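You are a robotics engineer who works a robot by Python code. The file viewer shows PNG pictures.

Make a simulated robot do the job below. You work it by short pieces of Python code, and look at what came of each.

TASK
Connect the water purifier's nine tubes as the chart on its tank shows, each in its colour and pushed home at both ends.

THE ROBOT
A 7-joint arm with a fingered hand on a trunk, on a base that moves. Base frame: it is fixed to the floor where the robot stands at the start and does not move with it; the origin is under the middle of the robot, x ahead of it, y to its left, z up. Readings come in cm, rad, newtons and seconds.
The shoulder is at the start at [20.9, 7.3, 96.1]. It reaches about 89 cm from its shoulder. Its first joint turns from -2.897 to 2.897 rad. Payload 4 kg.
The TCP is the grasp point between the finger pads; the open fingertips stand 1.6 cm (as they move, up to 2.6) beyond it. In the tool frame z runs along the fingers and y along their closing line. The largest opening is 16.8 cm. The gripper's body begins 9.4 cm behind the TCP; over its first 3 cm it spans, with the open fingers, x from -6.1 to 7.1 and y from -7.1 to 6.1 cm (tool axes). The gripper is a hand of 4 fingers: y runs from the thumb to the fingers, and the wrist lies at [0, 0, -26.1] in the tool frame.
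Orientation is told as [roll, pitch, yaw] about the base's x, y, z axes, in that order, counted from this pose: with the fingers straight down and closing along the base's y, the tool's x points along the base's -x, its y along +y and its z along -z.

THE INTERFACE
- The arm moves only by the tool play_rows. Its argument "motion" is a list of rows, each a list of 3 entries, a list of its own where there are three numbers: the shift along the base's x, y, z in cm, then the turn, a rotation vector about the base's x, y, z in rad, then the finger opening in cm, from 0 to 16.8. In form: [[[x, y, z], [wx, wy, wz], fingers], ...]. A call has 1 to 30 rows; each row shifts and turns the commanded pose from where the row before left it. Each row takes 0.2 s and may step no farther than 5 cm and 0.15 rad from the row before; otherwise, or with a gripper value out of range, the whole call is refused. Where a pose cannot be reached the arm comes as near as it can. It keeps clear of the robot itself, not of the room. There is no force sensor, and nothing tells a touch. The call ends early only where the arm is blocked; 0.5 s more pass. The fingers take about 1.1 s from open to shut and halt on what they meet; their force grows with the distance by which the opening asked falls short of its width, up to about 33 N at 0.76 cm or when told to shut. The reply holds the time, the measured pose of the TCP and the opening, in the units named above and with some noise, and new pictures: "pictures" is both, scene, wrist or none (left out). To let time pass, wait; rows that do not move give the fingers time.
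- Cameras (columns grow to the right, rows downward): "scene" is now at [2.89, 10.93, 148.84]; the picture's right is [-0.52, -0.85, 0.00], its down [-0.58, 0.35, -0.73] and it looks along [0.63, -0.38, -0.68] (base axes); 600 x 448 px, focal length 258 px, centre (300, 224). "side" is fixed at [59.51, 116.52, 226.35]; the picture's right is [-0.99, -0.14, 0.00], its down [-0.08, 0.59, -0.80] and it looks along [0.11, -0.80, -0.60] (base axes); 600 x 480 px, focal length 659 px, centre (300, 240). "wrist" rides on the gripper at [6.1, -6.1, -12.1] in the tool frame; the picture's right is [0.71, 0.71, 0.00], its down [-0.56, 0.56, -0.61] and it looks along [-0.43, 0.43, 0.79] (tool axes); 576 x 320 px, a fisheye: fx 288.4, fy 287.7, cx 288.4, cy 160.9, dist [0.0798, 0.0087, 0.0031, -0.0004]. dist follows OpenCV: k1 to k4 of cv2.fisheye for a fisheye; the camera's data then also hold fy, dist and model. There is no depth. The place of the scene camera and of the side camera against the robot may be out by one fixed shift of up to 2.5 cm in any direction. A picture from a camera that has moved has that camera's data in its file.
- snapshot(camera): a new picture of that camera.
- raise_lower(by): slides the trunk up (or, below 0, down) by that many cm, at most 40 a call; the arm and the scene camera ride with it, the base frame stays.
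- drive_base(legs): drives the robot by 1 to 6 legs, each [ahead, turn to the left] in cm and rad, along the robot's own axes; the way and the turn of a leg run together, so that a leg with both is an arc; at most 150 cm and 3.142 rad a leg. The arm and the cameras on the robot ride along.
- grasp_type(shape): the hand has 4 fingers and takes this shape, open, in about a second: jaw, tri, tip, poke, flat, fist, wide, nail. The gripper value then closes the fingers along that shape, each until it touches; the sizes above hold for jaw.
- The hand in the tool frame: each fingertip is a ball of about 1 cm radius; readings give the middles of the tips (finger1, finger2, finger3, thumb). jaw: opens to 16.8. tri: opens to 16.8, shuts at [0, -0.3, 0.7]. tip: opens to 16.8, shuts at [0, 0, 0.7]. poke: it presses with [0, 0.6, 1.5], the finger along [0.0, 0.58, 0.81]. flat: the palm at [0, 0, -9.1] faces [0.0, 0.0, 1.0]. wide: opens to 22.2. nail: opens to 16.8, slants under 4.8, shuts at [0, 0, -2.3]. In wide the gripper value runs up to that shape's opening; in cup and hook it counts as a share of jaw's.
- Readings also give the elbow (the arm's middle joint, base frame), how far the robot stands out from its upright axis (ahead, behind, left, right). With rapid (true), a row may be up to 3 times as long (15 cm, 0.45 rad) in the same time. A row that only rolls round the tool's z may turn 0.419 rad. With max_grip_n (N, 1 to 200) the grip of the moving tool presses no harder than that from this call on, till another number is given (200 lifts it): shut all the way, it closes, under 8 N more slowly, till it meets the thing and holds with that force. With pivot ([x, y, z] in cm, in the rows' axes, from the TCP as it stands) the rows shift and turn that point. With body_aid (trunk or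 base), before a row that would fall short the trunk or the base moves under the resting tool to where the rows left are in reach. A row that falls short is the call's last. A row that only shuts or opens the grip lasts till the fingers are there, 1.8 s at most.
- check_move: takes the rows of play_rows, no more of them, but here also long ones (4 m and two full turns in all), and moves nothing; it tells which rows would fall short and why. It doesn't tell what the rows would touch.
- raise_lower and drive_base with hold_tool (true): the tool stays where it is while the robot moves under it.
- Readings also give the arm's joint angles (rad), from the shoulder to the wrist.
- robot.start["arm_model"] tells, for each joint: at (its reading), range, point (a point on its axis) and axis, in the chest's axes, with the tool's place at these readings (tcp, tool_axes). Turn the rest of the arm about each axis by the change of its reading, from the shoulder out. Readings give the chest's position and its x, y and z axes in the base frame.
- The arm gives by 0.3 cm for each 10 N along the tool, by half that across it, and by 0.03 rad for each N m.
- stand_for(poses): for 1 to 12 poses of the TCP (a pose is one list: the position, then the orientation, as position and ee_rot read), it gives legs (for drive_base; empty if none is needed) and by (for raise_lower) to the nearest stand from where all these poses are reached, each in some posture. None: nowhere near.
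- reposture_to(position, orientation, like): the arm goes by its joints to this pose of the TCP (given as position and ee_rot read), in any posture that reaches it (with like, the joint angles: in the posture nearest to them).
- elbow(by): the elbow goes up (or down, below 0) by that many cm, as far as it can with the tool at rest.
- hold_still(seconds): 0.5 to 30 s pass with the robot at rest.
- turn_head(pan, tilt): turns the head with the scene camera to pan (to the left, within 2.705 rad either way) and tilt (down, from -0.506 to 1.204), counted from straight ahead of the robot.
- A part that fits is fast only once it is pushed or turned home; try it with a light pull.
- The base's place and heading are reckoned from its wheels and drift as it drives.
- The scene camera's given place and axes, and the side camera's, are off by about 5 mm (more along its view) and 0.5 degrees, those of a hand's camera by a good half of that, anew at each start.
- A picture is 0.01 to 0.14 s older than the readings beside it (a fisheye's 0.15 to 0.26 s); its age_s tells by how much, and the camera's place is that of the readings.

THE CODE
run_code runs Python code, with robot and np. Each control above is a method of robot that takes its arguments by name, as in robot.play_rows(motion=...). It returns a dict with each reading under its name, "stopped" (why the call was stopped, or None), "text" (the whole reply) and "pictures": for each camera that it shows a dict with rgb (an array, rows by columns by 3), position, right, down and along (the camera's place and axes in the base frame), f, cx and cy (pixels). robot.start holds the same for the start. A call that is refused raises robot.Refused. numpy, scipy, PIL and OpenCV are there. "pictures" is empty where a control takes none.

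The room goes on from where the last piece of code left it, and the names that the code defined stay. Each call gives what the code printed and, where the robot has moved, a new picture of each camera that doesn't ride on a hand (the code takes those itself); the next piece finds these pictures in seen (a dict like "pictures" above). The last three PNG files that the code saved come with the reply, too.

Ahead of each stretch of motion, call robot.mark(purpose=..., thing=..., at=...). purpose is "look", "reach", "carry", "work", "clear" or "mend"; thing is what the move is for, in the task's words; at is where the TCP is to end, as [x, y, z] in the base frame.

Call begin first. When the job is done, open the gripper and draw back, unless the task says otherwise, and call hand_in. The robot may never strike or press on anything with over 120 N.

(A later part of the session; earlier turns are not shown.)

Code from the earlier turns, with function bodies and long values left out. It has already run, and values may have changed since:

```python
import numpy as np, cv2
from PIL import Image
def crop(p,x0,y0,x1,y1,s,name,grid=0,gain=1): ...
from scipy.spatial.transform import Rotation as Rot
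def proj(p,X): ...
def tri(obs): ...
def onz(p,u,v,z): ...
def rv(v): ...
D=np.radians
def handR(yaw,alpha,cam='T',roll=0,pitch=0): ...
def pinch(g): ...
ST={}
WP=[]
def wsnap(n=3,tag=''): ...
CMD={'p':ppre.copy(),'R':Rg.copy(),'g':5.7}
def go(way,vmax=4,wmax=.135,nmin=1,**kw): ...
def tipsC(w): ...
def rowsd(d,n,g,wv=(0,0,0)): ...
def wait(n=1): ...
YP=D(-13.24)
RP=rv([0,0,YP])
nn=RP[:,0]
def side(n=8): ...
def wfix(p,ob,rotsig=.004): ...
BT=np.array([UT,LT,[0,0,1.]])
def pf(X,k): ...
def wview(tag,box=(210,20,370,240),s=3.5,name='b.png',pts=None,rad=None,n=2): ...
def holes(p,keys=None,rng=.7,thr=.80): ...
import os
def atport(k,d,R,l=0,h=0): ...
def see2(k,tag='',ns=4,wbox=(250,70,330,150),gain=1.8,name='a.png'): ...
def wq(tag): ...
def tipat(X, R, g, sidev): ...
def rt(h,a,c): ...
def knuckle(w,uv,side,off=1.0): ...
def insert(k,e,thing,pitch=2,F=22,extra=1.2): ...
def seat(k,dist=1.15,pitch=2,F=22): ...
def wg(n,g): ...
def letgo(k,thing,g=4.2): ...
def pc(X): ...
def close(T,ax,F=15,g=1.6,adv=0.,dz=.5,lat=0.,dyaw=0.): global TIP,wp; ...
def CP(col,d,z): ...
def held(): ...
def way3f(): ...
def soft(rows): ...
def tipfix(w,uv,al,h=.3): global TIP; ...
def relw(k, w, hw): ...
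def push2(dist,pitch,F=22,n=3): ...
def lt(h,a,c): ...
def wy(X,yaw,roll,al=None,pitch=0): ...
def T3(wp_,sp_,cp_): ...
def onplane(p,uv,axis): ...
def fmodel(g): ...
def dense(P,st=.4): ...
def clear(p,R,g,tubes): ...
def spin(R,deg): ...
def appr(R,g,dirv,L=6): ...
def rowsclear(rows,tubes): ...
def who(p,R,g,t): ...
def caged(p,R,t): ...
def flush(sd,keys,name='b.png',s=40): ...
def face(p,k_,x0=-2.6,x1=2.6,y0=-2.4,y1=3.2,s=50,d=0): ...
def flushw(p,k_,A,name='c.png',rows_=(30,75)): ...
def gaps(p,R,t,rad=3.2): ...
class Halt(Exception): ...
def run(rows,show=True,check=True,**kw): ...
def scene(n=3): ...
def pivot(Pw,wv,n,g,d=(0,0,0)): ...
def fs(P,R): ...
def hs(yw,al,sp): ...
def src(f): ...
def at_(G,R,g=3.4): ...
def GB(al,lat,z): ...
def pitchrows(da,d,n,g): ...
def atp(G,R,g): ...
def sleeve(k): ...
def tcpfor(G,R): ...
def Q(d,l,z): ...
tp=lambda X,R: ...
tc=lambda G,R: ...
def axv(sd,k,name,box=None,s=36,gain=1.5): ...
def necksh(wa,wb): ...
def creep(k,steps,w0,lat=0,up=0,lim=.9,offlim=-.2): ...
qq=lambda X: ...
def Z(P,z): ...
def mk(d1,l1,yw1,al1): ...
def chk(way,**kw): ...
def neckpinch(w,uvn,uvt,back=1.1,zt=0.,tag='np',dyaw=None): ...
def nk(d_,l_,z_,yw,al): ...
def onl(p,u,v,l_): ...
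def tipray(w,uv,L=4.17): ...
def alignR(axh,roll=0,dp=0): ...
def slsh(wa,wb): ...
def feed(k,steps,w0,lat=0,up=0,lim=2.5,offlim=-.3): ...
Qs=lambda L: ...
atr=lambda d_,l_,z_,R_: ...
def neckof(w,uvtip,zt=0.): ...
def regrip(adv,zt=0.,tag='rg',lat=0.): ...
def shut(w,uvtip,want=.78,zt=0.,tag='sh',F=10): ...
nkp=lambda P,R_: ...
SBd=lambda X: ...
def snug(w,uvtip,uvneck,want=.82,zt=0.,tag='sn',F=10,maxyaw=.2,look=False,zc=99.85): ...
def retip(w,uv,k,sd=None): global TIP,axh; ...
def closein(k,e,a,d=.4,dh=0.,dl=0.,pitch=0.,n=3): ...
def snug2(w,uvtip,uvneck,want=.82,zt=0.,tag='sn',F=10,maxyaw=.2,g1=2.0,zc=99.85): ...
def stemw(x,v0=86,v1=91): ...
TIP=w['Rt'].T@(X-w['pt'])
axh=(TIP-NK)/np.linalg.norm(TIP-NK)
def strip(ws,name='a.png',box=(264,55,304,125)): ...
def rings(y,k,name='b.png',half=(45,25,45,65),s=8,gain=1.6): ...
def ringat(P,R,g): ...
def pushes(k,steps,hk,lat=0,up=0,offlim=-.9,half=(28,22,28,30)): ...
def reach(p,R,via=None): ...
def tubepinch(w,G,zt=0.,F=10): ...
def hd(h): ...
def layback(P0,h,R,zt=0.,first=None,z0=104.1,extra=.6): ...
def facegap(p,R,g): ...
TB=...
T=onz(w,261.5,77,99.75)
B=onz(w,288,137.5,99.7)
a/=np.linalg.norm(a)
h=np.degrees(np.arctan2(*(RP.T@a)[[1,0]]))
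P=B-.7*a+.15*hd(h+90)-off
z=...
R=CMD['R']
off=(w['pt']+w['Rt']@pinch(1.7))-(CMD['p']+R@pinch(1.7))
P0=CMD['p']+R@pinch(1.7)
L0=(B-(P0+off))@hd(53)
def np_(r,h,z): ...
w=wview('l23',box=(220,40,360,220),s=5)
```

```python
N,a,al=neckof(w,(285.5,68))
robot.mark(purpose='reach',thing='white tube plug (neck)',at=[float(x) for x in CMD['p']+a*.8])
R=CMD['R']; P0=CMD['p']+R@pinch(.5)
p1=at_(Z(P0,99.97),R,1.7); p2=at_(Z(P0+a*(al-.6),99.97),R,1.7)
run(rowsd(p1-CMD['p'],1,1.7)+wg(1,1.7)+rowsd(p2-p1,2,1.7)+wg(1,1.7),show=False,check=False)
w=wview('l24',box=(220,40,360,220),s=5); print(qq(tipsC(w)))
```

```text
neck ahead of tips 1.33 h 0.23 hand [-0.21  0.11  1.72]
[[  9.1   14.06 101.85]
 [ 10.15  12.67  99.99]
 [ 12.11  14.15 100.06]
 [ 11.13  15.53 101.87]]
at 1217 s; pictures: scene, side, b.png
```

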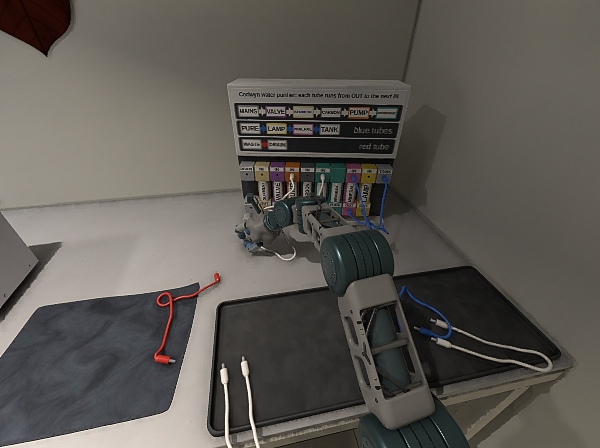

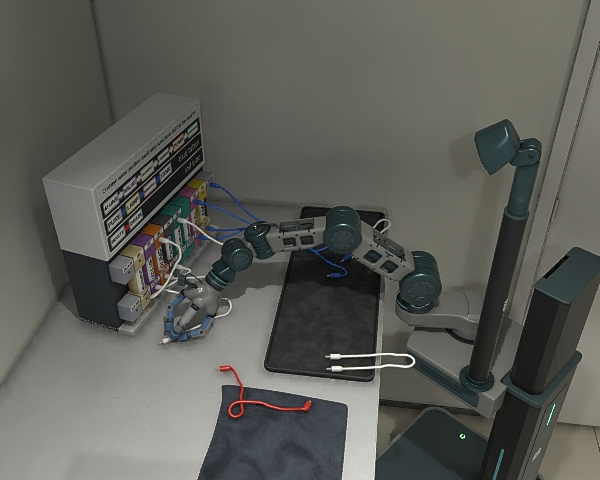

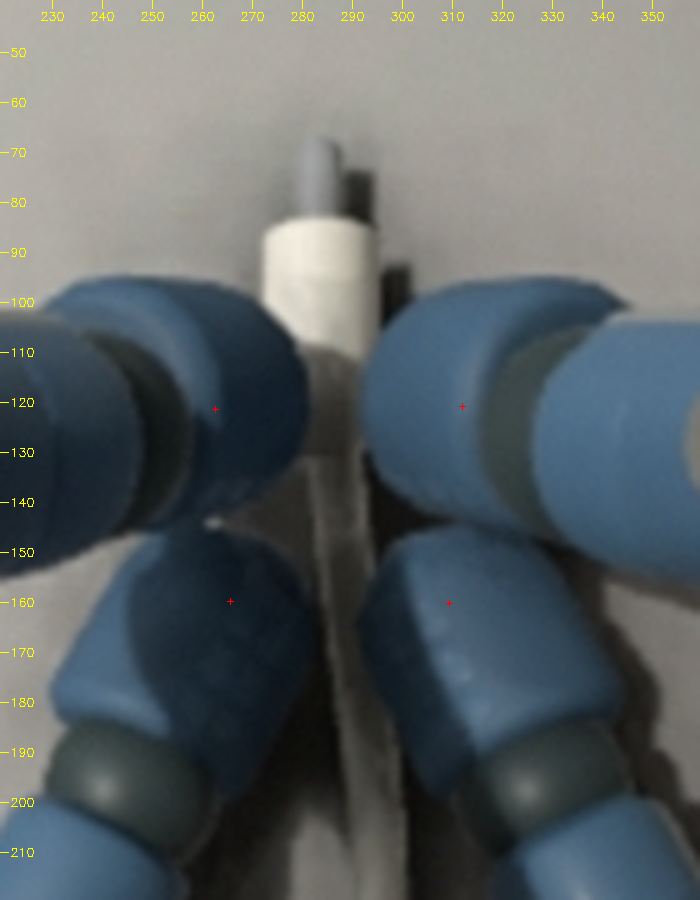

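```python
R=CMD['R']; a=hd(53); lf=hd(143)
run(rowsd(-lf*3.0+a*.2,6,1.7)+wg(1,1.7),show=False)
w=wview('l25',box=(220,40,360,220),s=5); print(qq(tipsC(w)))
```

```text
[[  6.8   12.68 101.85]
 [  7.85  11.3   99.99]
 [  9.84  12.77  99.96]
 [  8.84  14.15 101.87]]
at 1219 s; pictures: scene, side, b.png
```

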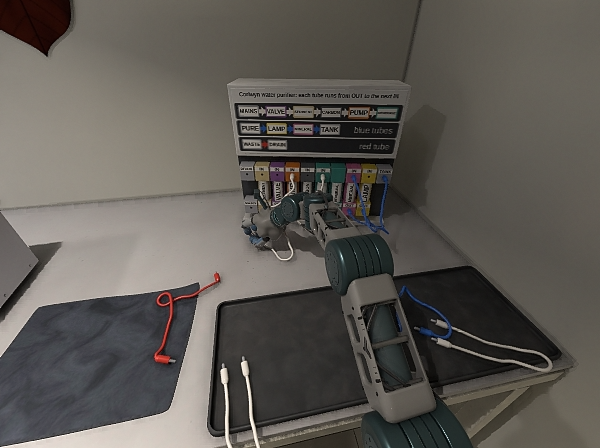

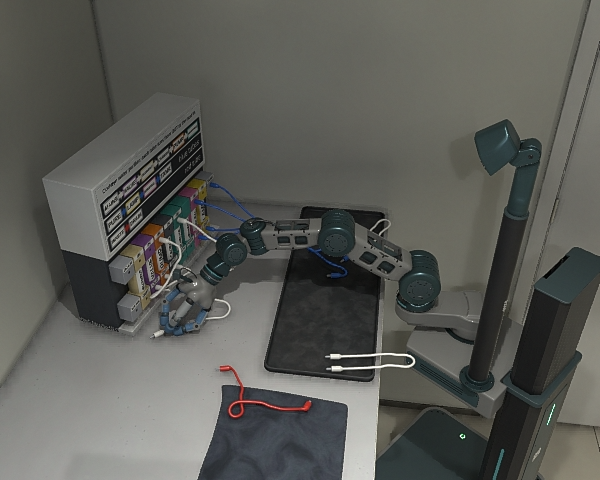

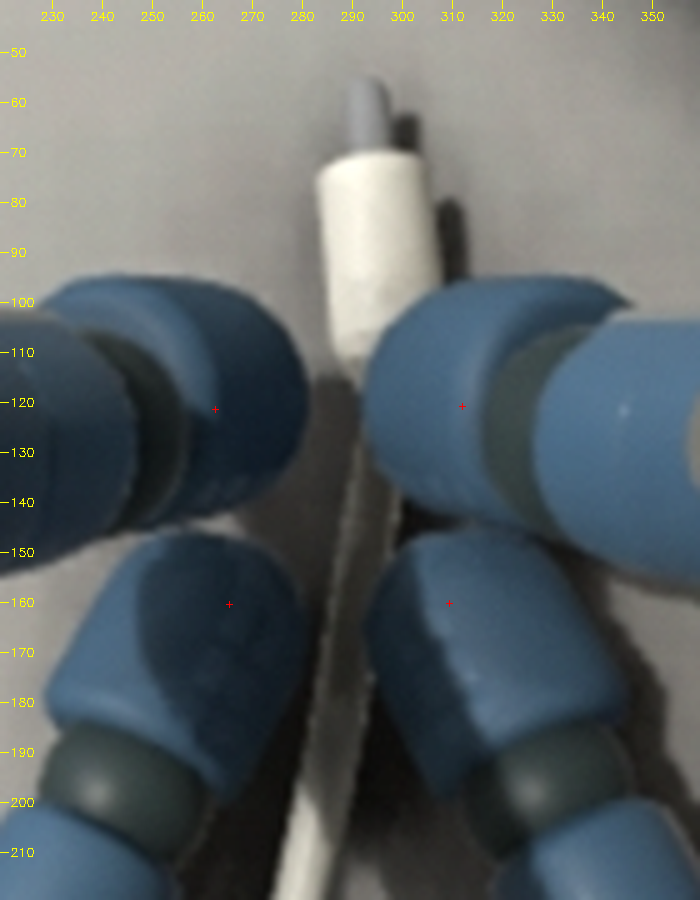

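```python
T=onz(w,293,55,99.75); B=onz(w,296.3,108,99.75); a=(T-B)/np.linalg.norm(T-B); N=T-4.17*a; m=tipsC(w)[1:3].mean(0); print(qq(T),qq(N))
d=N-.45*hd(48)-m+.08*hd(-37); d[2]=0; print(d)
run(rowsd(d,4,1.7)+wg(1,1.7),show=False)
w=wview('l26',box=(220,40,360,220),s=5); print(qq(tipsC(w)))
```

```text
[[ 4.54 17.22 99.75]] [[ 6.87 13.75 99.75]]
[2.01 0.89 0.  ]
[[  5.01  13.69 101.93]
 [  6.06  12.3  100.08]
 [  8.04  13.8  100.07]
 [  7.04  15.16 101.95]]
at 1220 s; pictures: scene, side, b.png
```

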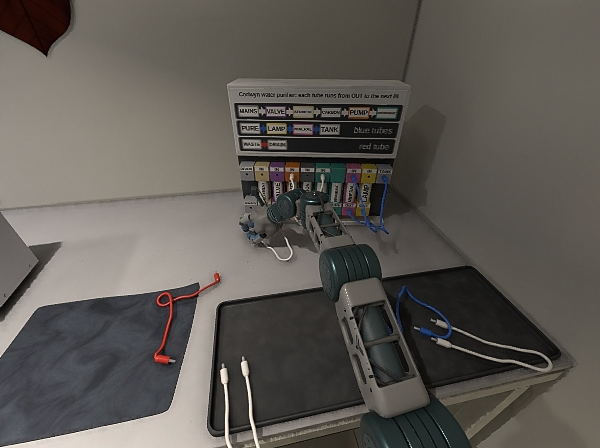

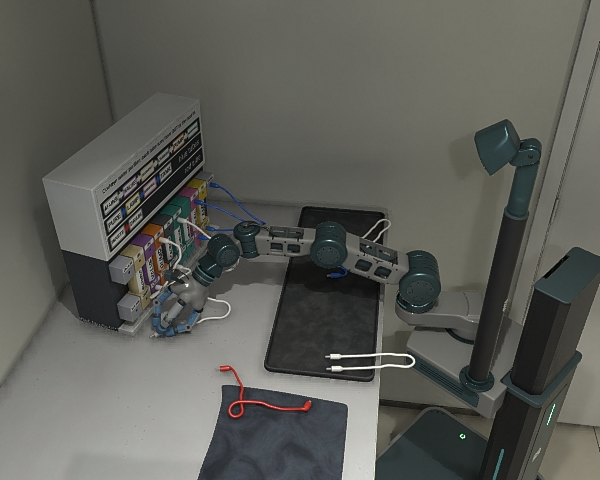

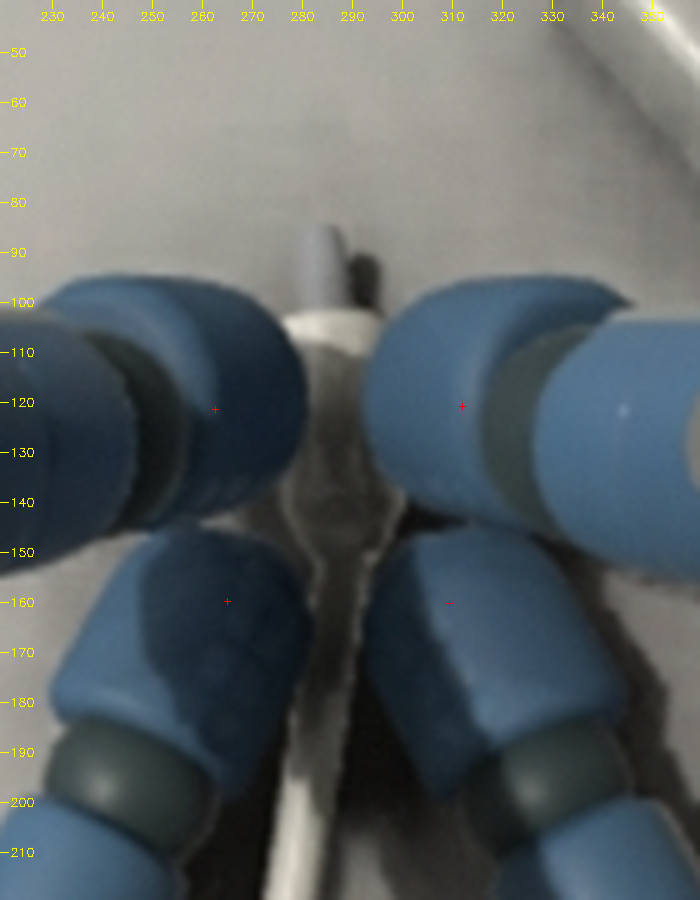

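```python
R=CMD['R']; P0=CMD['p']+R@pinch(1.7)
run(rowsd(at_(Z(P0,99.86),R,.5)-CMD['p'],1,.5)+wg(3,.5),max_grip_n=10,show=False,check=False); held()
w=wview('l27',box=(230,50,350,200),s=5); print(tipsC(w)[:,2].round(2),(np.array(ST['fingertips'])@BT.T).round(2).tolist())
```

```text
t 1221.0 d 1.87 g 0.78
[101.41 100.   100.07 101.38] [[0.78, -0.83, 0.45], [-0.96, -0.92, 0.64], [-0.92, 0.95, 0.57], [0.81, 0.76, 0.51]]
at 1221 s; pictures: scene, side, b.png
```

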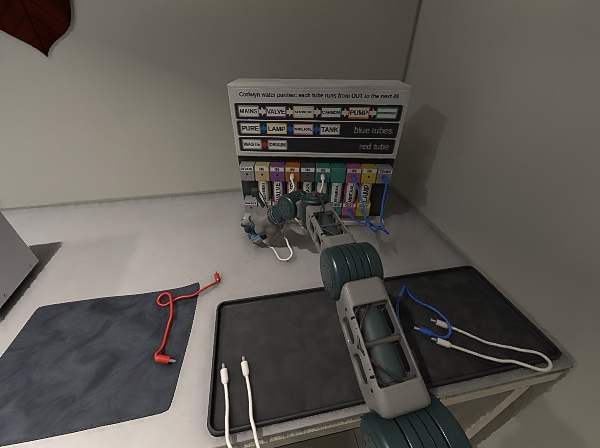

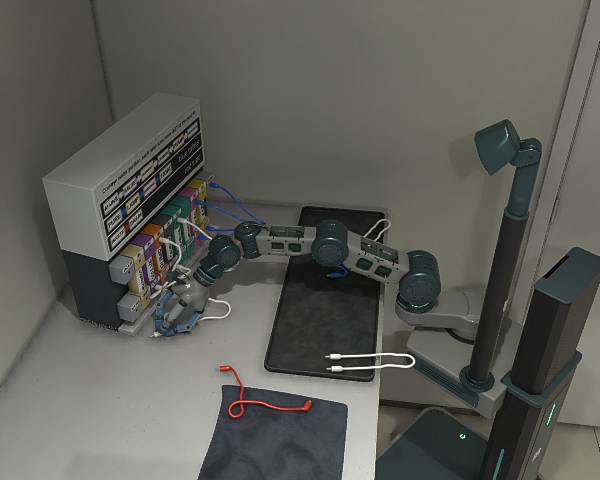

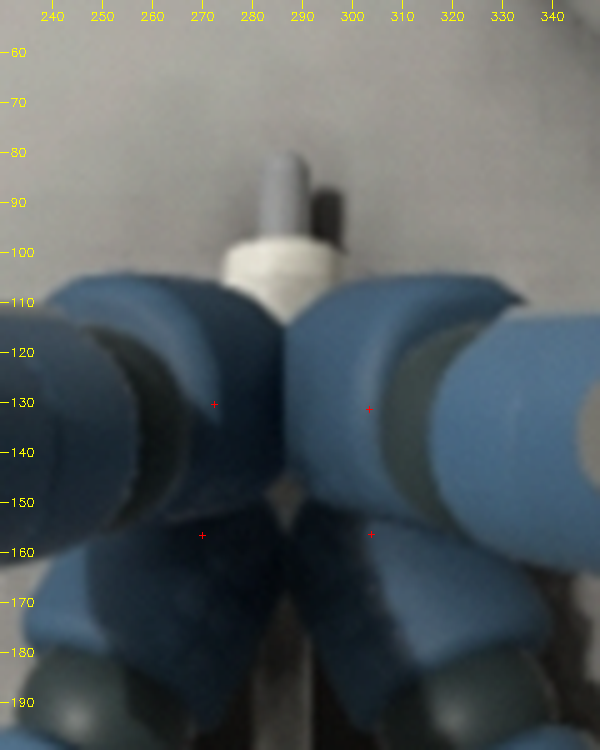

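```python
N,a,al=neckof(w,(286.8,79.7)); NK=w['Rt'].T@(N-w['pt']); e,a=retip(w,(286.8,79.7),'t1')
robot.mark(purpose='carry',thing='white tube plug to SEDIMENT IN (t1)',at=[float(x) for x in Q(6,10,120)])
R1=handR(YP+D(45),D(43)); R2=handR(YP+D(15),D(42),roll=D(5))
go([(at_(Q(7.4,13.3,101.8),R1,.5),R1,.5),(at_(Q(8.3,13.8,105.0),R2,.5),R2,.5)],vmax=1.4,wmax=.09,show=False); run(wait(1),show=False); held()
w=wview('l28',box=(230,50,350,200),s=5); sd=side(6); crop(sd,135,295,185,335,18,'a.png',grid=5,gain=1.3); print(proj(sd,w['pt']+w['Rt']@TIP))
print(np.degrees(Rot.from_matrix(w['Rt']@CMD['R'].T).as_rotvec())@RP)
```

```text
neck ahead of tips 0.56 h 0.28 hand [-0.77  0.03  1.21]
tip [ -4.5    6.89 -19.3 ] axis [0.6 0.8 0. ] side None
t 1223.4 d 1.99 g 0.75
[151.72 315.15]
[-0.21  0.06  0.07]
at 1223 s; pictures: scene, side, b.png, a.png
```

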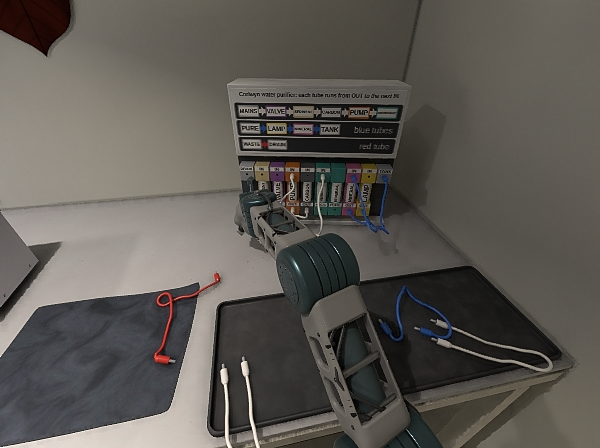

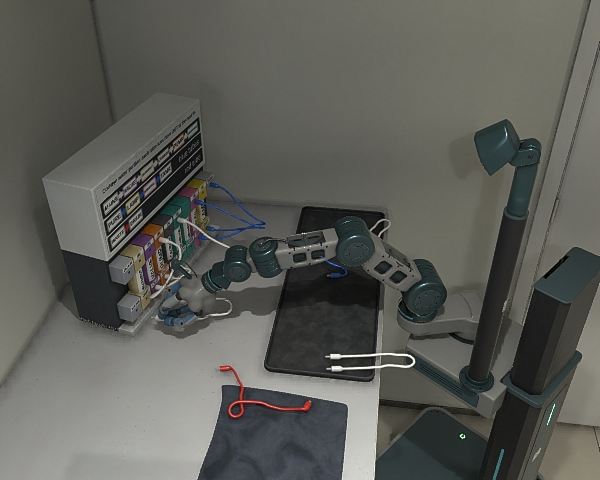

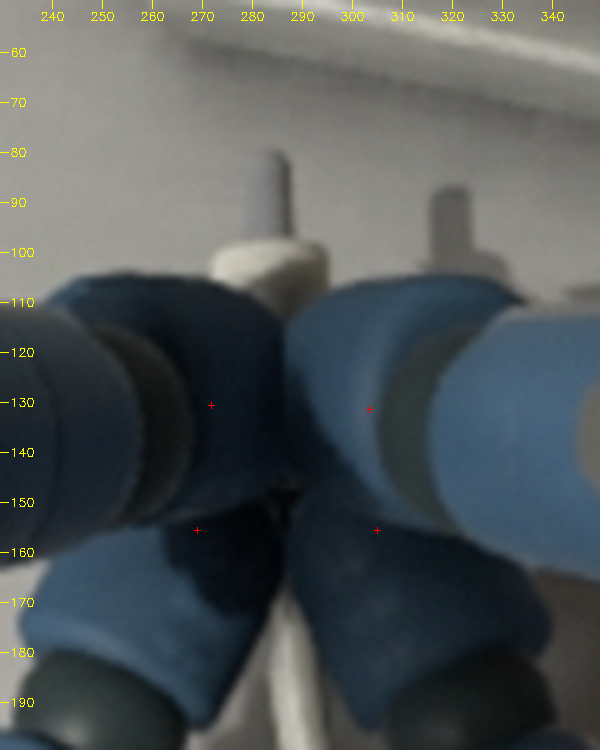

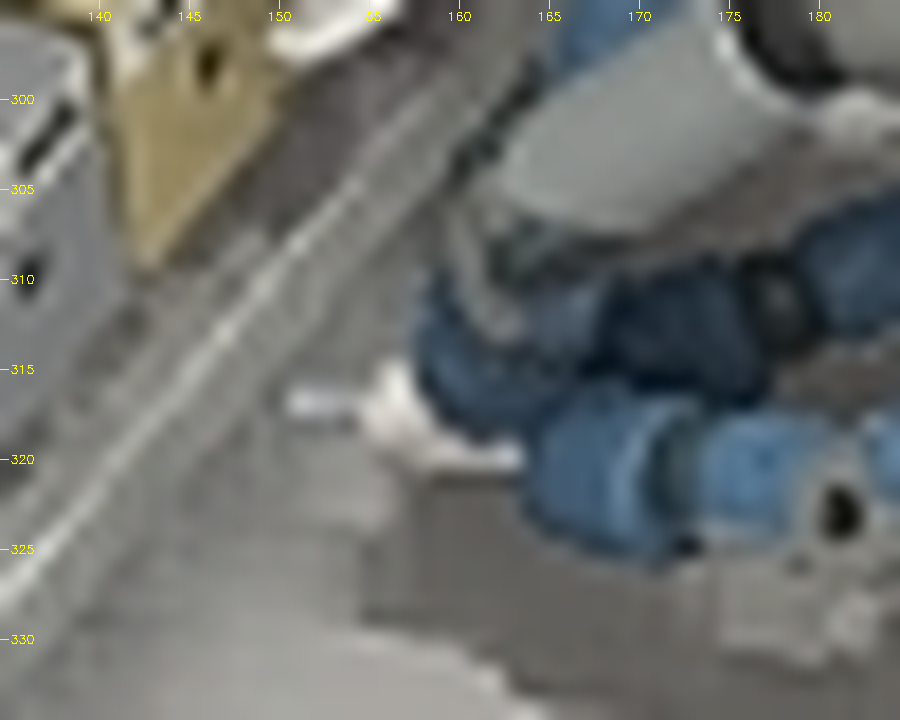

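```python
def tritip(w,uvw,sd,uvs,k):
    global TIP,axh
    X,r_=tri([(w,*uvw),(sd,*uvs)]); Nk=w['pt']+w['Rt']@NK; TIP=w['Rt'].T@(X-w['pt']); axh=(TIP-NK)/np.linalg.norm(TIP-NK); a=RP.T@w['Rt']@axh
    b=BT@axh; print('tip',pf(X,k).round(2),'res',r_,'len',np.linalg.norm(X-Nk).round(2),'axis',a.round(3),'rel',np.degrees(np.arctan2(b[0],b[2])).round(1),np.degrees(np.arcsin(b[1])).round(1)); return pf(X,k),a
e,a=tritip(w,(283.5,81),sd,(151,316.7),'t1')
Rf=alignR(axh,roll=26,dp=1); print((RP.T@Rf[:,2]).round(2),(RP.T@Rf@axh).round(3),reach(atport('t1',-.5,Rf),Rf))
Rm=alignR(axh,roll=16,dp=-2)
way=[(atport('t1',4.6,Rm,l=3.2,h=-7.5),Rm,.5),(atport('t1',3.2,Rf,l=1.2,h=-1.5),Rf,.5),(atport('t1',1.6,Rf,l=.45),Rf,.5)]
print(chk(way,vmax=1.8,wmax=.07))
```

```text
tip [ -3.9    4.49 -14.62] res [0.01, 0.01] len 4.25 axis [ 0.95  0.31 -0.06] rel 38.2 2.7
[ 0.79  0.24 -0.57] [1.   0.   0.01] ok
ok
at 1223 s; pictures: scene, side
```

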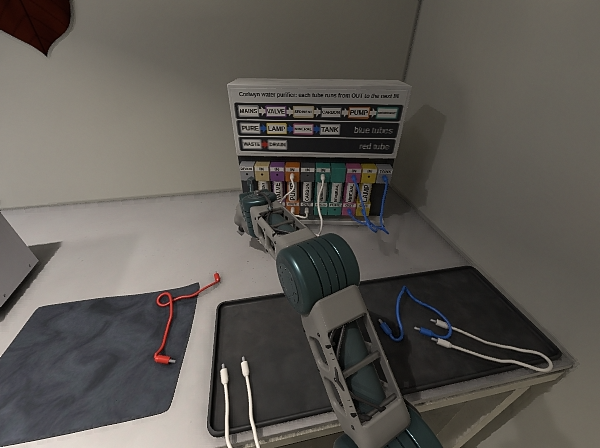

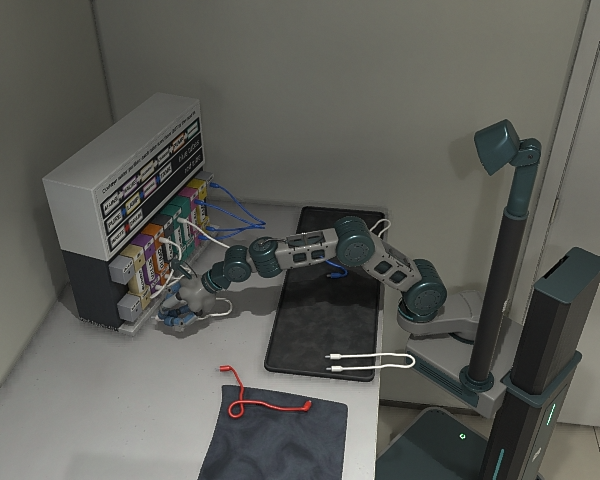

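```python
print(clear(atport('t1',-1.3,Rf),Rf,.5,TB))
go(way,vmax=1.8,wmax=.07,show=False); run(wait(1),show=False); held()
w,sd=see2('t1','m1',ns=8,wbox=(250,40,330,130)); axv(sd,'t1','b.png'); print(ST['joint angles'])
```

```text
{'b2': 12.2, 'Wd': 8.5, 'tab': 18.8, 'face': 1.3}
t 1227.0 d 1.99 g 0.75
m1 ['t0', 't1', 't2'] res 0.04 tip [-1.71  0.05 -0.  ] off cmd [-0.1  -0.4   0.02] chest [ 0.18 -0.02  0.07] g 0.75 [[0.78, -0.83, 0.45], [-0.95, -0.98, 0.7], [-0.95, 1.0, 0.69], [0.73, 0.8, 0.62]]
[-0.894, -0.002, 0.621, 0.873, 0.215, 0.682, 2.892]
at 1227 s; pictures: scene, side, a.png, b.png
```

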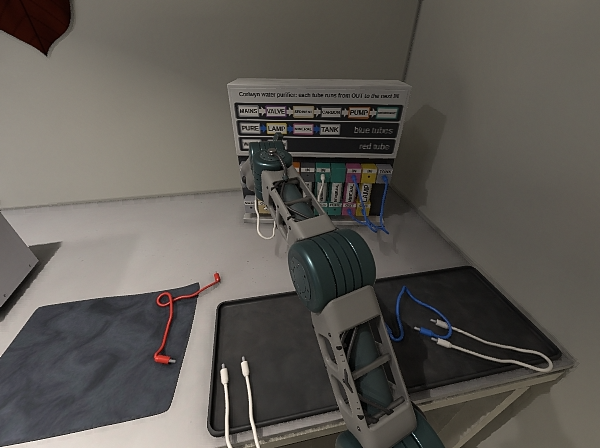

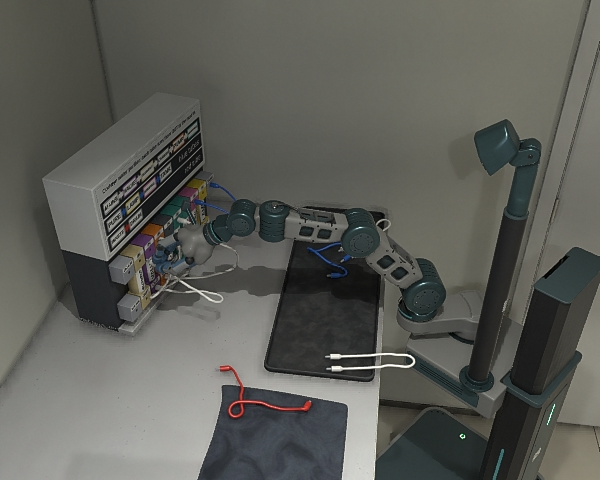

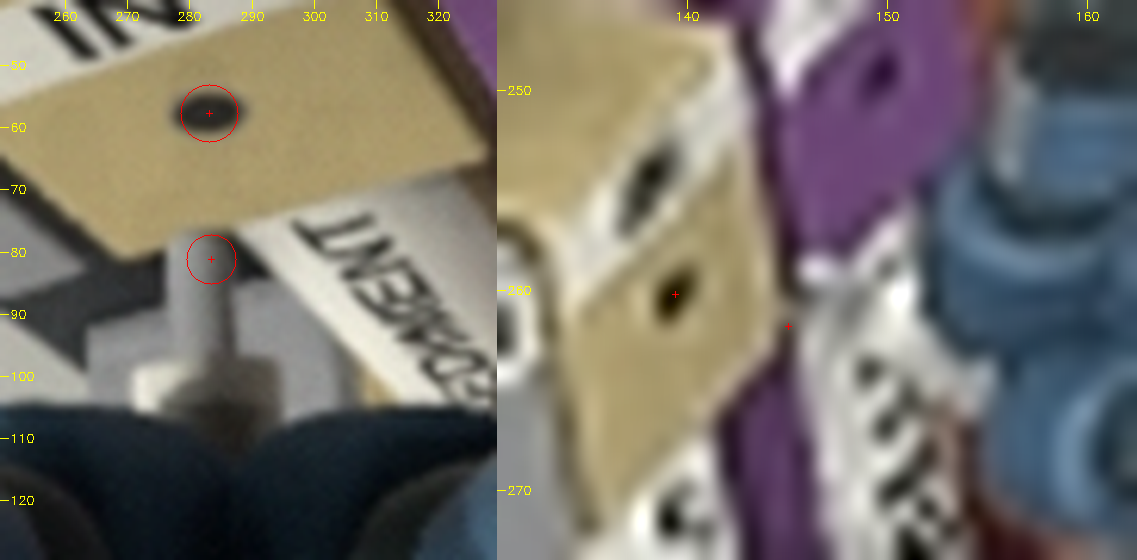

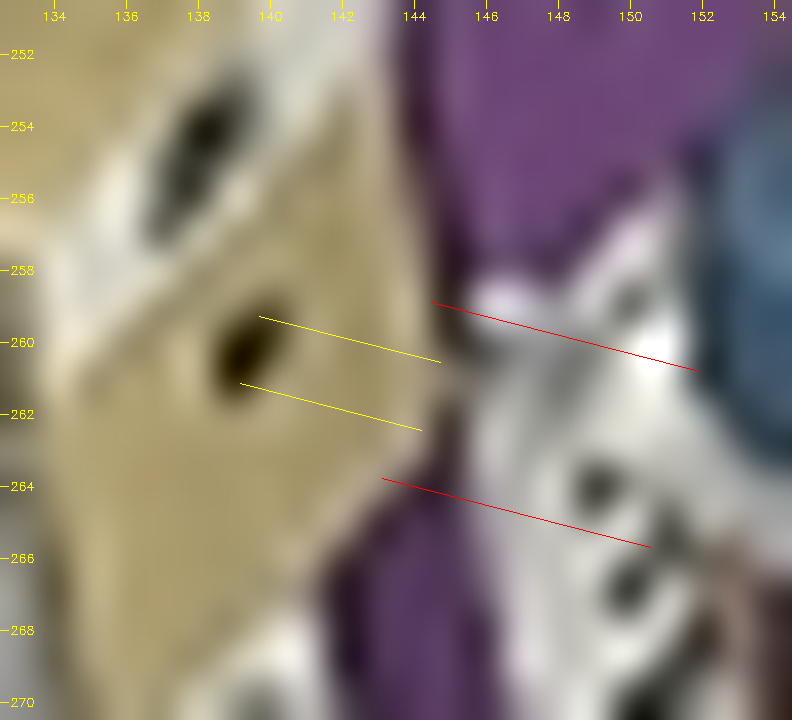

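```python
e,a=tritip(w,(281.3,78.3),sd,(145.9,259.4),'t1')
def corr(a,frac=1.):
    av=RP@a; wv=np.cross(av,nn); s=np.linalg.norm(wv); return wv/s*np.arcsin(s)*frac
for fr in (.4,.6,.8,1.):
    wv=corr(a,fr); rows=pivot(CMD['p']+CMD['R']@TIP,wv,3,.5,RP@np.array([-e[0]+.5,-e[1],-e[2]])); print(fr,np.degrees(RP.T@wv).round(1),robot.check_move(motion=rows)['text'][:140])
```

```text
tip [-1.93 -0.16  0.72] res [0.0, 0.0] len 4.1 axis [ 0.98 -0.05  0.18] rel 48.7 4.4
0.4 [0.  4.1 1.2] would fall short: row 3 (row 3: the arm can't take that pose from this posture; short by 0.7 cm and 0.017 rad; no clear posture reaches the 
0.6 [0.  6.2 1.8] would fall short: row 3 (row 3: the arm can't take that pose from this posture; short by 0.8 cm and 0.035 rad; no clear posture reaches the 
0.8 [0.  8.3 2.3] would fall short: row 2, 3 (row 2: the arm can't take that pose from this posture; short by 0.4 cm and 0.017 rad; no clear posture reaches t
1.0 [ 0.  10.3  2.9] would fall short: row 2, 3 (row 2: the arm can't take that pose from this posture; short by 0.7 cm and 0.052 rad; no clear posture reaches t
at 1227 s; pictures: scene, side
```

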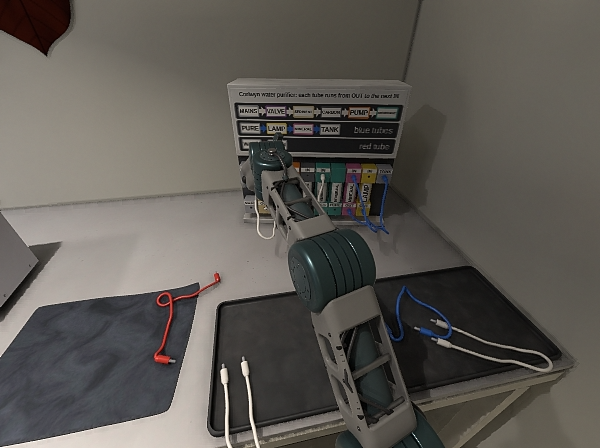

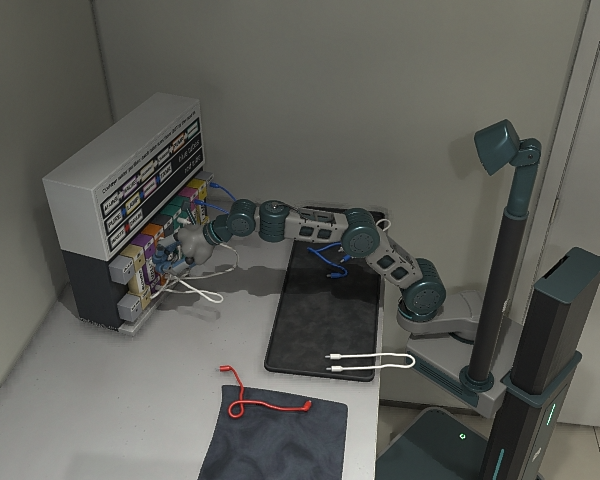

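```python
for rr_,pt_,yw in ((0,0,3),(0,2,3),(3,3,3),(3,4,4),(4,5,4),(5,6,4)):
    wv=RP@np.radians([rr_,pt_,yw]); rows=pivot(CMD['p']+CMD['R']@TIP,wv,3,.5,RP@np.array([-e[0]+.45,-e[1],-e[2]])); print(rr_,pt_,yw,robot.check_move(motion=rows)['text'][:110])
```

```text
0 0 3 every row is in reach
fingertips at the last pose, as now bent (base frame): [[112.6, -11.4, 119.4], [111.7, -
0 2 3 every row is in reach
fingertips at the last pose, as now bent (base frame): [[112.6, -11.4, 119.5], [111.7, -
3 3 3 every row is in reach
fingertips at the last pose, as now bent (base frame): [[112.6, -11.4, 119.5], [111.7, -
3 4 4 every row is in reach
fingertips at the last pose, as now bent (base frame): [[112.6, -11.5, 119.5], [111.7, -
4 5 4 would fall short: row 3 (row 3: joint 7 at its end (1 is at the shoulder); short by 0.4 cm and 0.017 rad; no c
5 6 4 would fall short: row 3 (row 3: joint 7 at its end (1 is at the shoulder); short by 0.6 cm and 0.035 rad; no c
at 1227 s; pictures: scene, side
```

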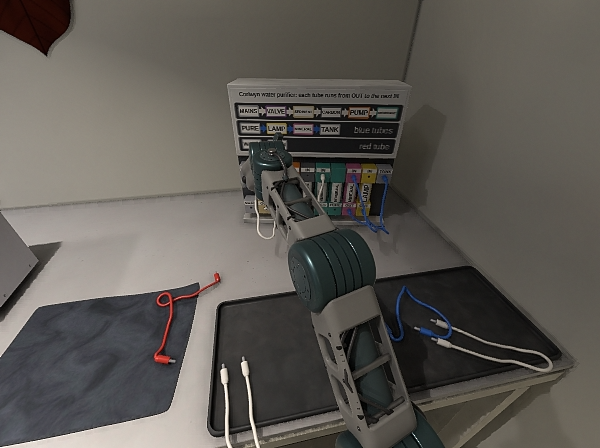

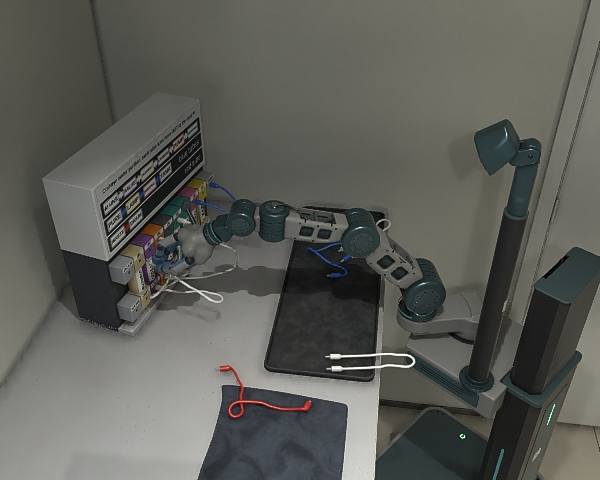

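```python
wv=RP@np.radians([2,3,3]); run(pivot(CMD['p']+CMD['R']@TIP,wv,3,.5,RP@np.array([-e[0]-.6,-e[1],-e[2]]))+wait(1),show=False); held()
w,sd=see2('t1','m2',ns=8,wbox=(250,50,320,120)); axv(sd,'t1','b.png'); print(ST['joint angles'])
```

```text
t 1228.3 d 1.99 g 0.75
m2 ['t0', 't1', 't2', 't4'] res 0.08 tip [-0.56  0.03 -0.05] off cmd [-0.06 -0.38 -0.04] chest [ 0.19 -0.03  0.07] g 0.75 [[0.78, -0.83, 0.45], [-0.95, -0.98, 0.7], [-0.95, 1.0, 0.69], [0.73, 0.8, 0.62]]
[-0.827, -0.009, 0.738, 0.667, 0.058, 0.81, 2.964]
at 1228 s; pictures: scene, side, a.png, b.png
```

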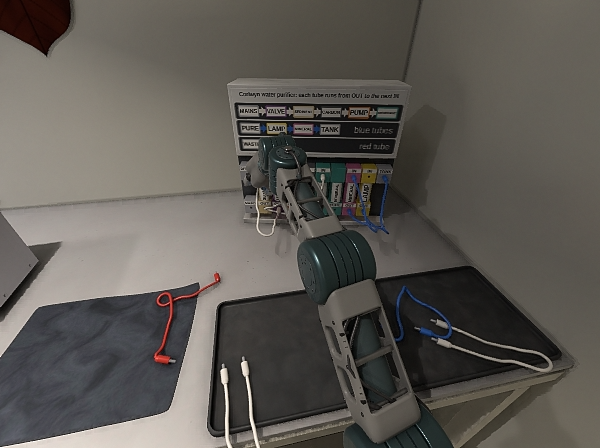

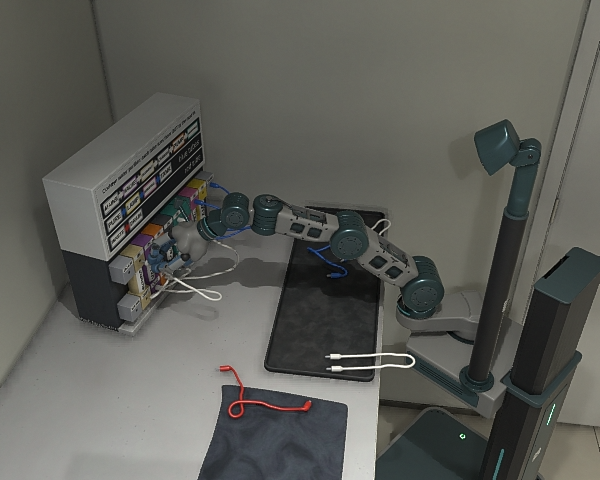

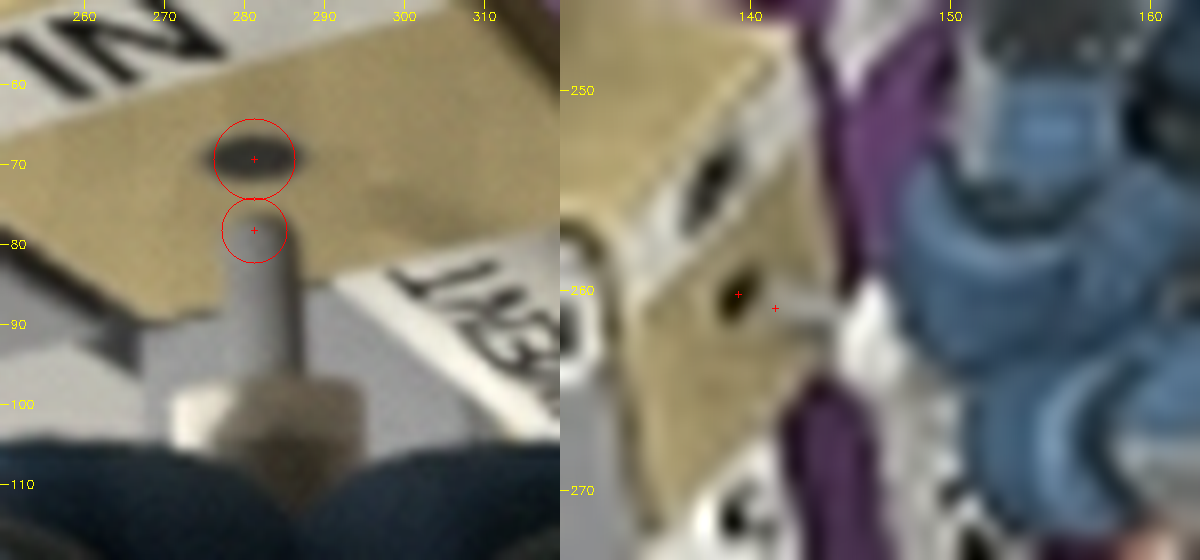

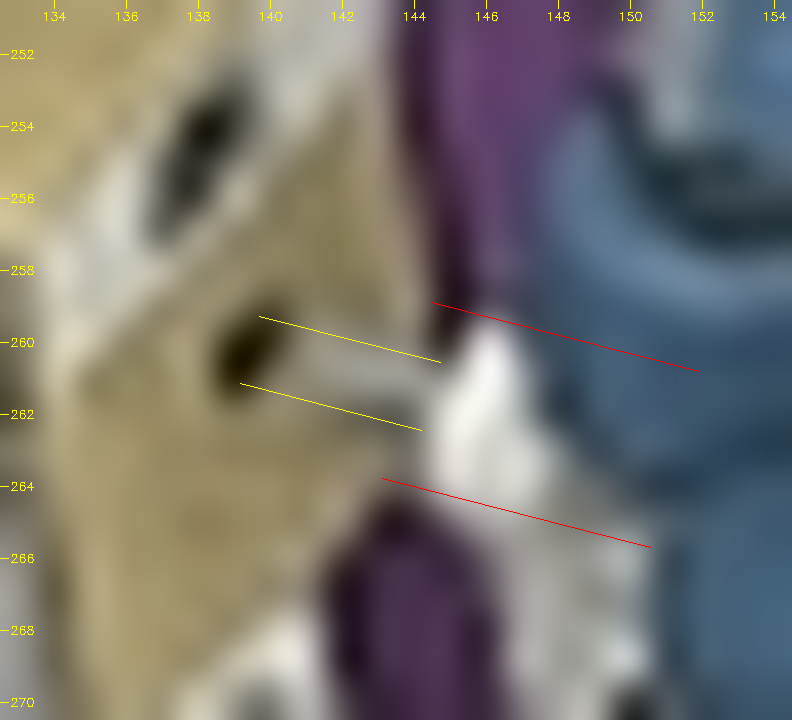

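```python
robot.mark(purpose='work',thing='white tube plug into SEDIMENT IN (t1)',at=[float(x) for x in CMD['p']+1.9*nn])
w0=wq('t1pre'); w=feed('t1',[.4,.35,.25],w0,lat=0,up=.02,lim=9)
print(pf(w['pt']+w['Rt']@NK,'t1')); sd=side(6); axv(sd,'t1','b.png')
```

```text
step 0.4 shift (np.float64(0.0), np.float64(0.8), 0.92) d 1.99 off [-0.12 -0.54 -0.12] tip [-0.22 -0.14 -0.11]
step 0.35 shift (np.float64(0.2), np.float64(1.0), 0.86) d 1.99 off [-0.11 -0.57 -0.08] tip [ 0.15 -0.17 -0.07]
step 0.25 shift (np.float64(1.4), np.float64(1.6), 0.83) d 1.99 off [-0.11 -0.55 -0.06] tip [ 0.39 -0.14 -0.05]
[-3.68 -0.13 -0.57]
at 1231 s; pictures: scene, side, a.png, b.png
```

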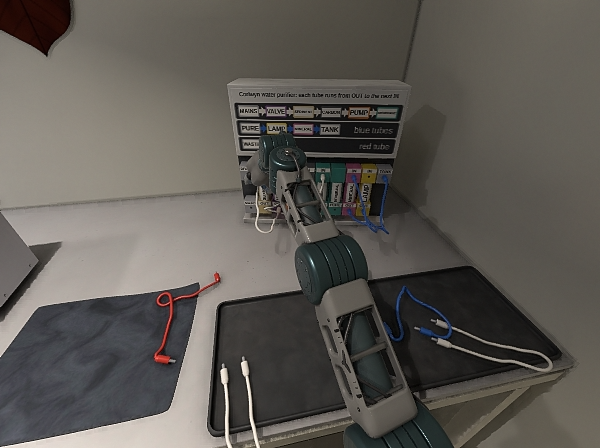

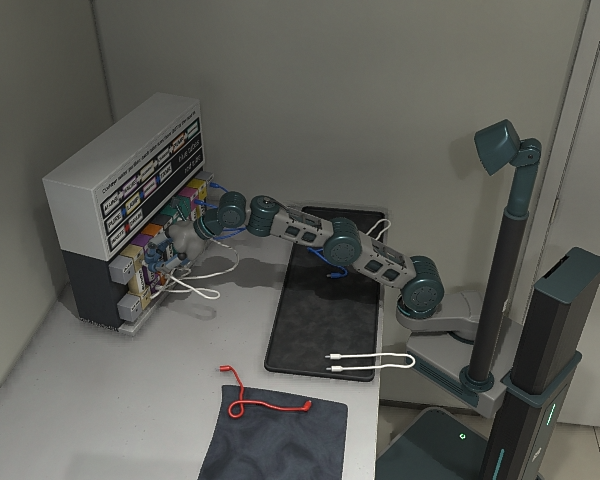

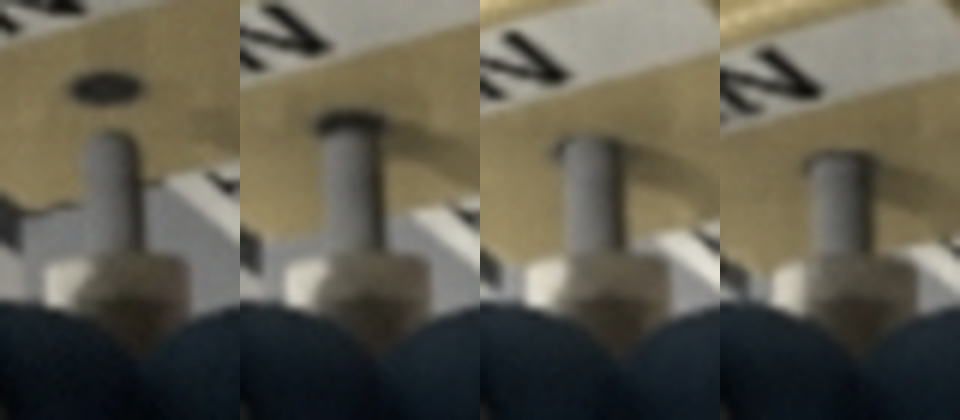

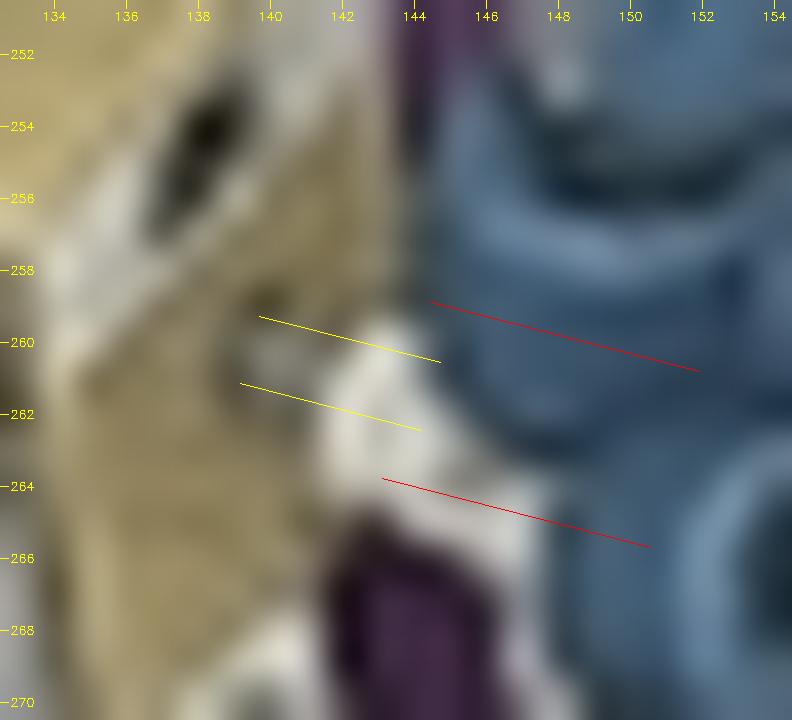

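```python
def latax(): 
    return CMD['R']@(BT.T@np.array([0,1.,0]))
print(RP.T@latax())
def lev(k,dp,dv,hk,n=2):
    run(pivot(CMD['p']+CMD['R']@NK,-latax()*D(dp),n,.5,RP@np.array(dv,float))+wait(1),show=False); w=wsnap(2,'lev'); ob=holes(w,hk,thr=.7); y=wfix(w,ob) if len(ob)>=2 else w
    f=np.array(ST['fingertips']); print(len(ob),'NK',pf(y['pt']+y['Rt']@NK,k).round(2),'off',(RP.T@(y['pt']-CMD['p'])).round(2),'d',np.linalg.norm(f[1]-f[2]).round(2)); return y
HK=['t0','t2','t4']
y1=lev('t1',5,[.2,0,.32],HK); y2=lev('t1',5,[.3,0,.22],HK)
strip([y1,y2],box=(254,55,314,135)); sd=side(6); axv(sd,'t1','b.png')
```

```text
[0.02 0.88 0.47]
3 NK [-3.62  0.1  -0.12] off [-0.25 -0.32  0.07] d 1.99
2 NK [-3.29 -0.03  0.13] off [-0.22 -0.46  0.1 ] d 1.98
at 1232 s; pictures: scene, side, a.png, b.png
```

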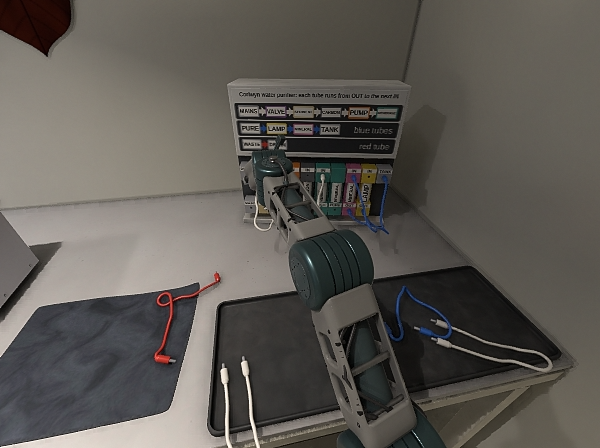

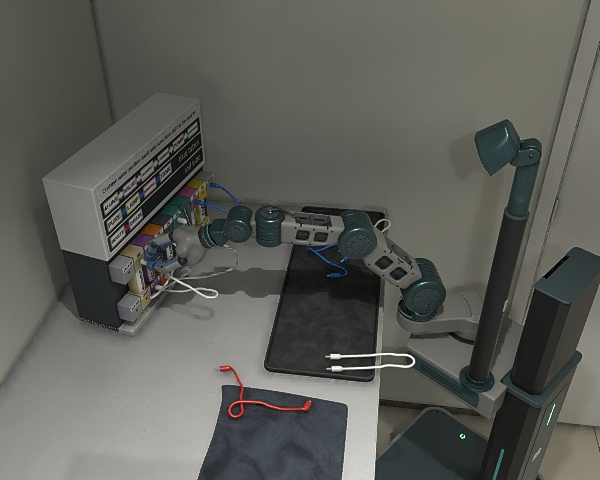

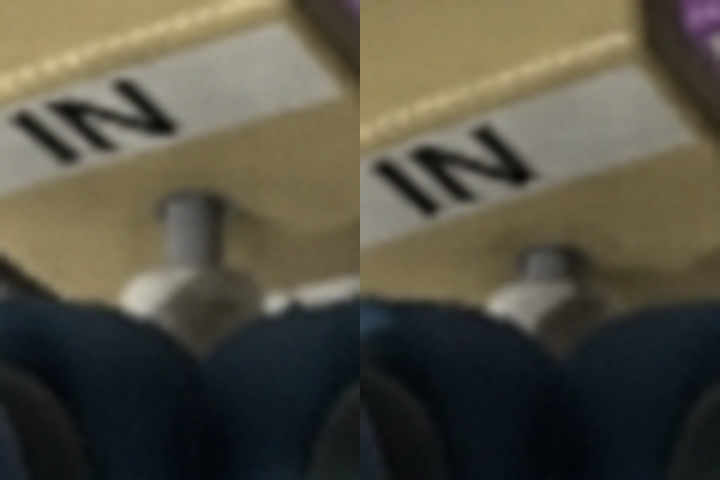

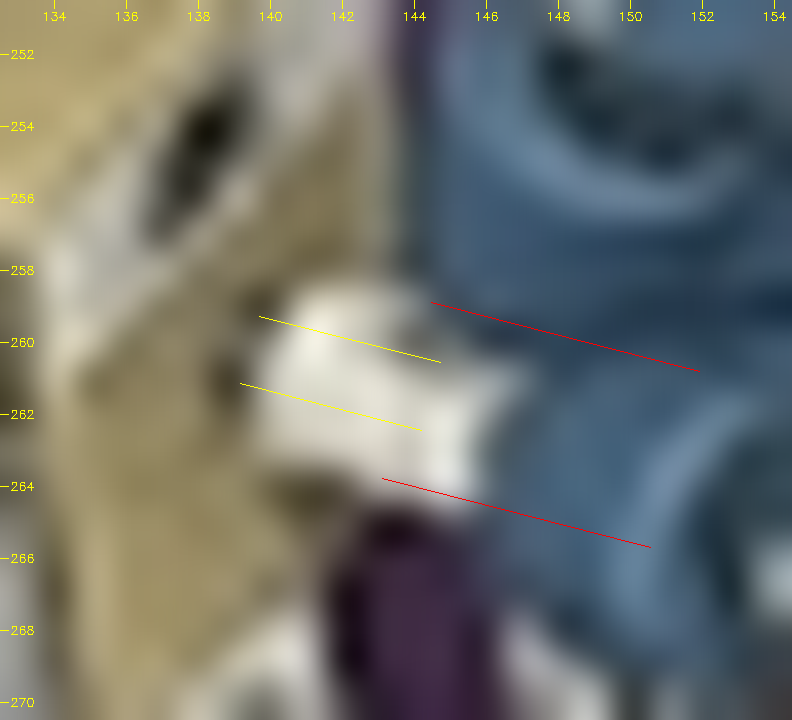

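```python
def pushes(k,steps,hk,offlim=-.9,half=(28,22,28,30),F=None,servo=None,ref=None):
    ims=[]; lat=up=0.
    for i,s in enumerate([0]+list(steps)):
        if s: run(rowsd(RP@np.array([s,lat,up]),1,CMD['g'])+wait(1),show=False,check=False,**({} if F is None else dict(max_grip_n=F)))
        w=wsnap(2,'push'); ob=holes(w,hk,thr=.7); y=wfix(w,ob) if len(ob)>=2 else w; o=RP.T@(y['pt']-CMD['p']); f=np.array(ST['fingertips'])
        P=tipsC(y).mean(0) if ref is None else y['pt']+y['Rt']@ref; e=pf(P,k)
        print(s,len(ob),'pt',e.round(2),'off',o.round(2),'d',np.linalg.norm(f[1]-f[2]).round(2),ST['gripper_width'])
        if servo is not None and len(ob)>=2: lat,up=np.clip(servo[0]-e[1],-.15,.15)*.9,np.clip(servo[1]-e[2],-.15,.15)*.9
        rings(y,k,'_r.png',half=half,s=5,gain=1.8); ims.append(np.array(Image.open('_r.png'))); os.remove('_r.png')
        if o[0]<offlim: break
    h=min(i.shape[0] for i in ims); Image.fromarray(np.hstack([i[:h] for i in ims])).save('a.png'); return y
y=pushes('t1',[.3,.3,.25],HK,offlim=-.85,F=28,servo=(0,.03),ref=NK); sd=side(6); axv(sd,'t1','b.png')
```

```text
0 2 pt [-3.29 -0.03  0.12] off [-0.22 -0.46  0.1 ] d 1.98 0.8
0.3 2 pt [-3.26 -0.01  0.11] off [-0.49 -0.46  0.17] d 1.95 0.8
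0.3 2 pt [-3.16  0.18  0.07] off [-0.68 -0.29  0.2 ] d 1.95 0.81
0.25 2 pt [-2.99  0.14  0.06] off [-0.77 -0.19  0.23] d 1.95 0.79
at 1234 s; pictures: scene, side, a.png, b.png
```

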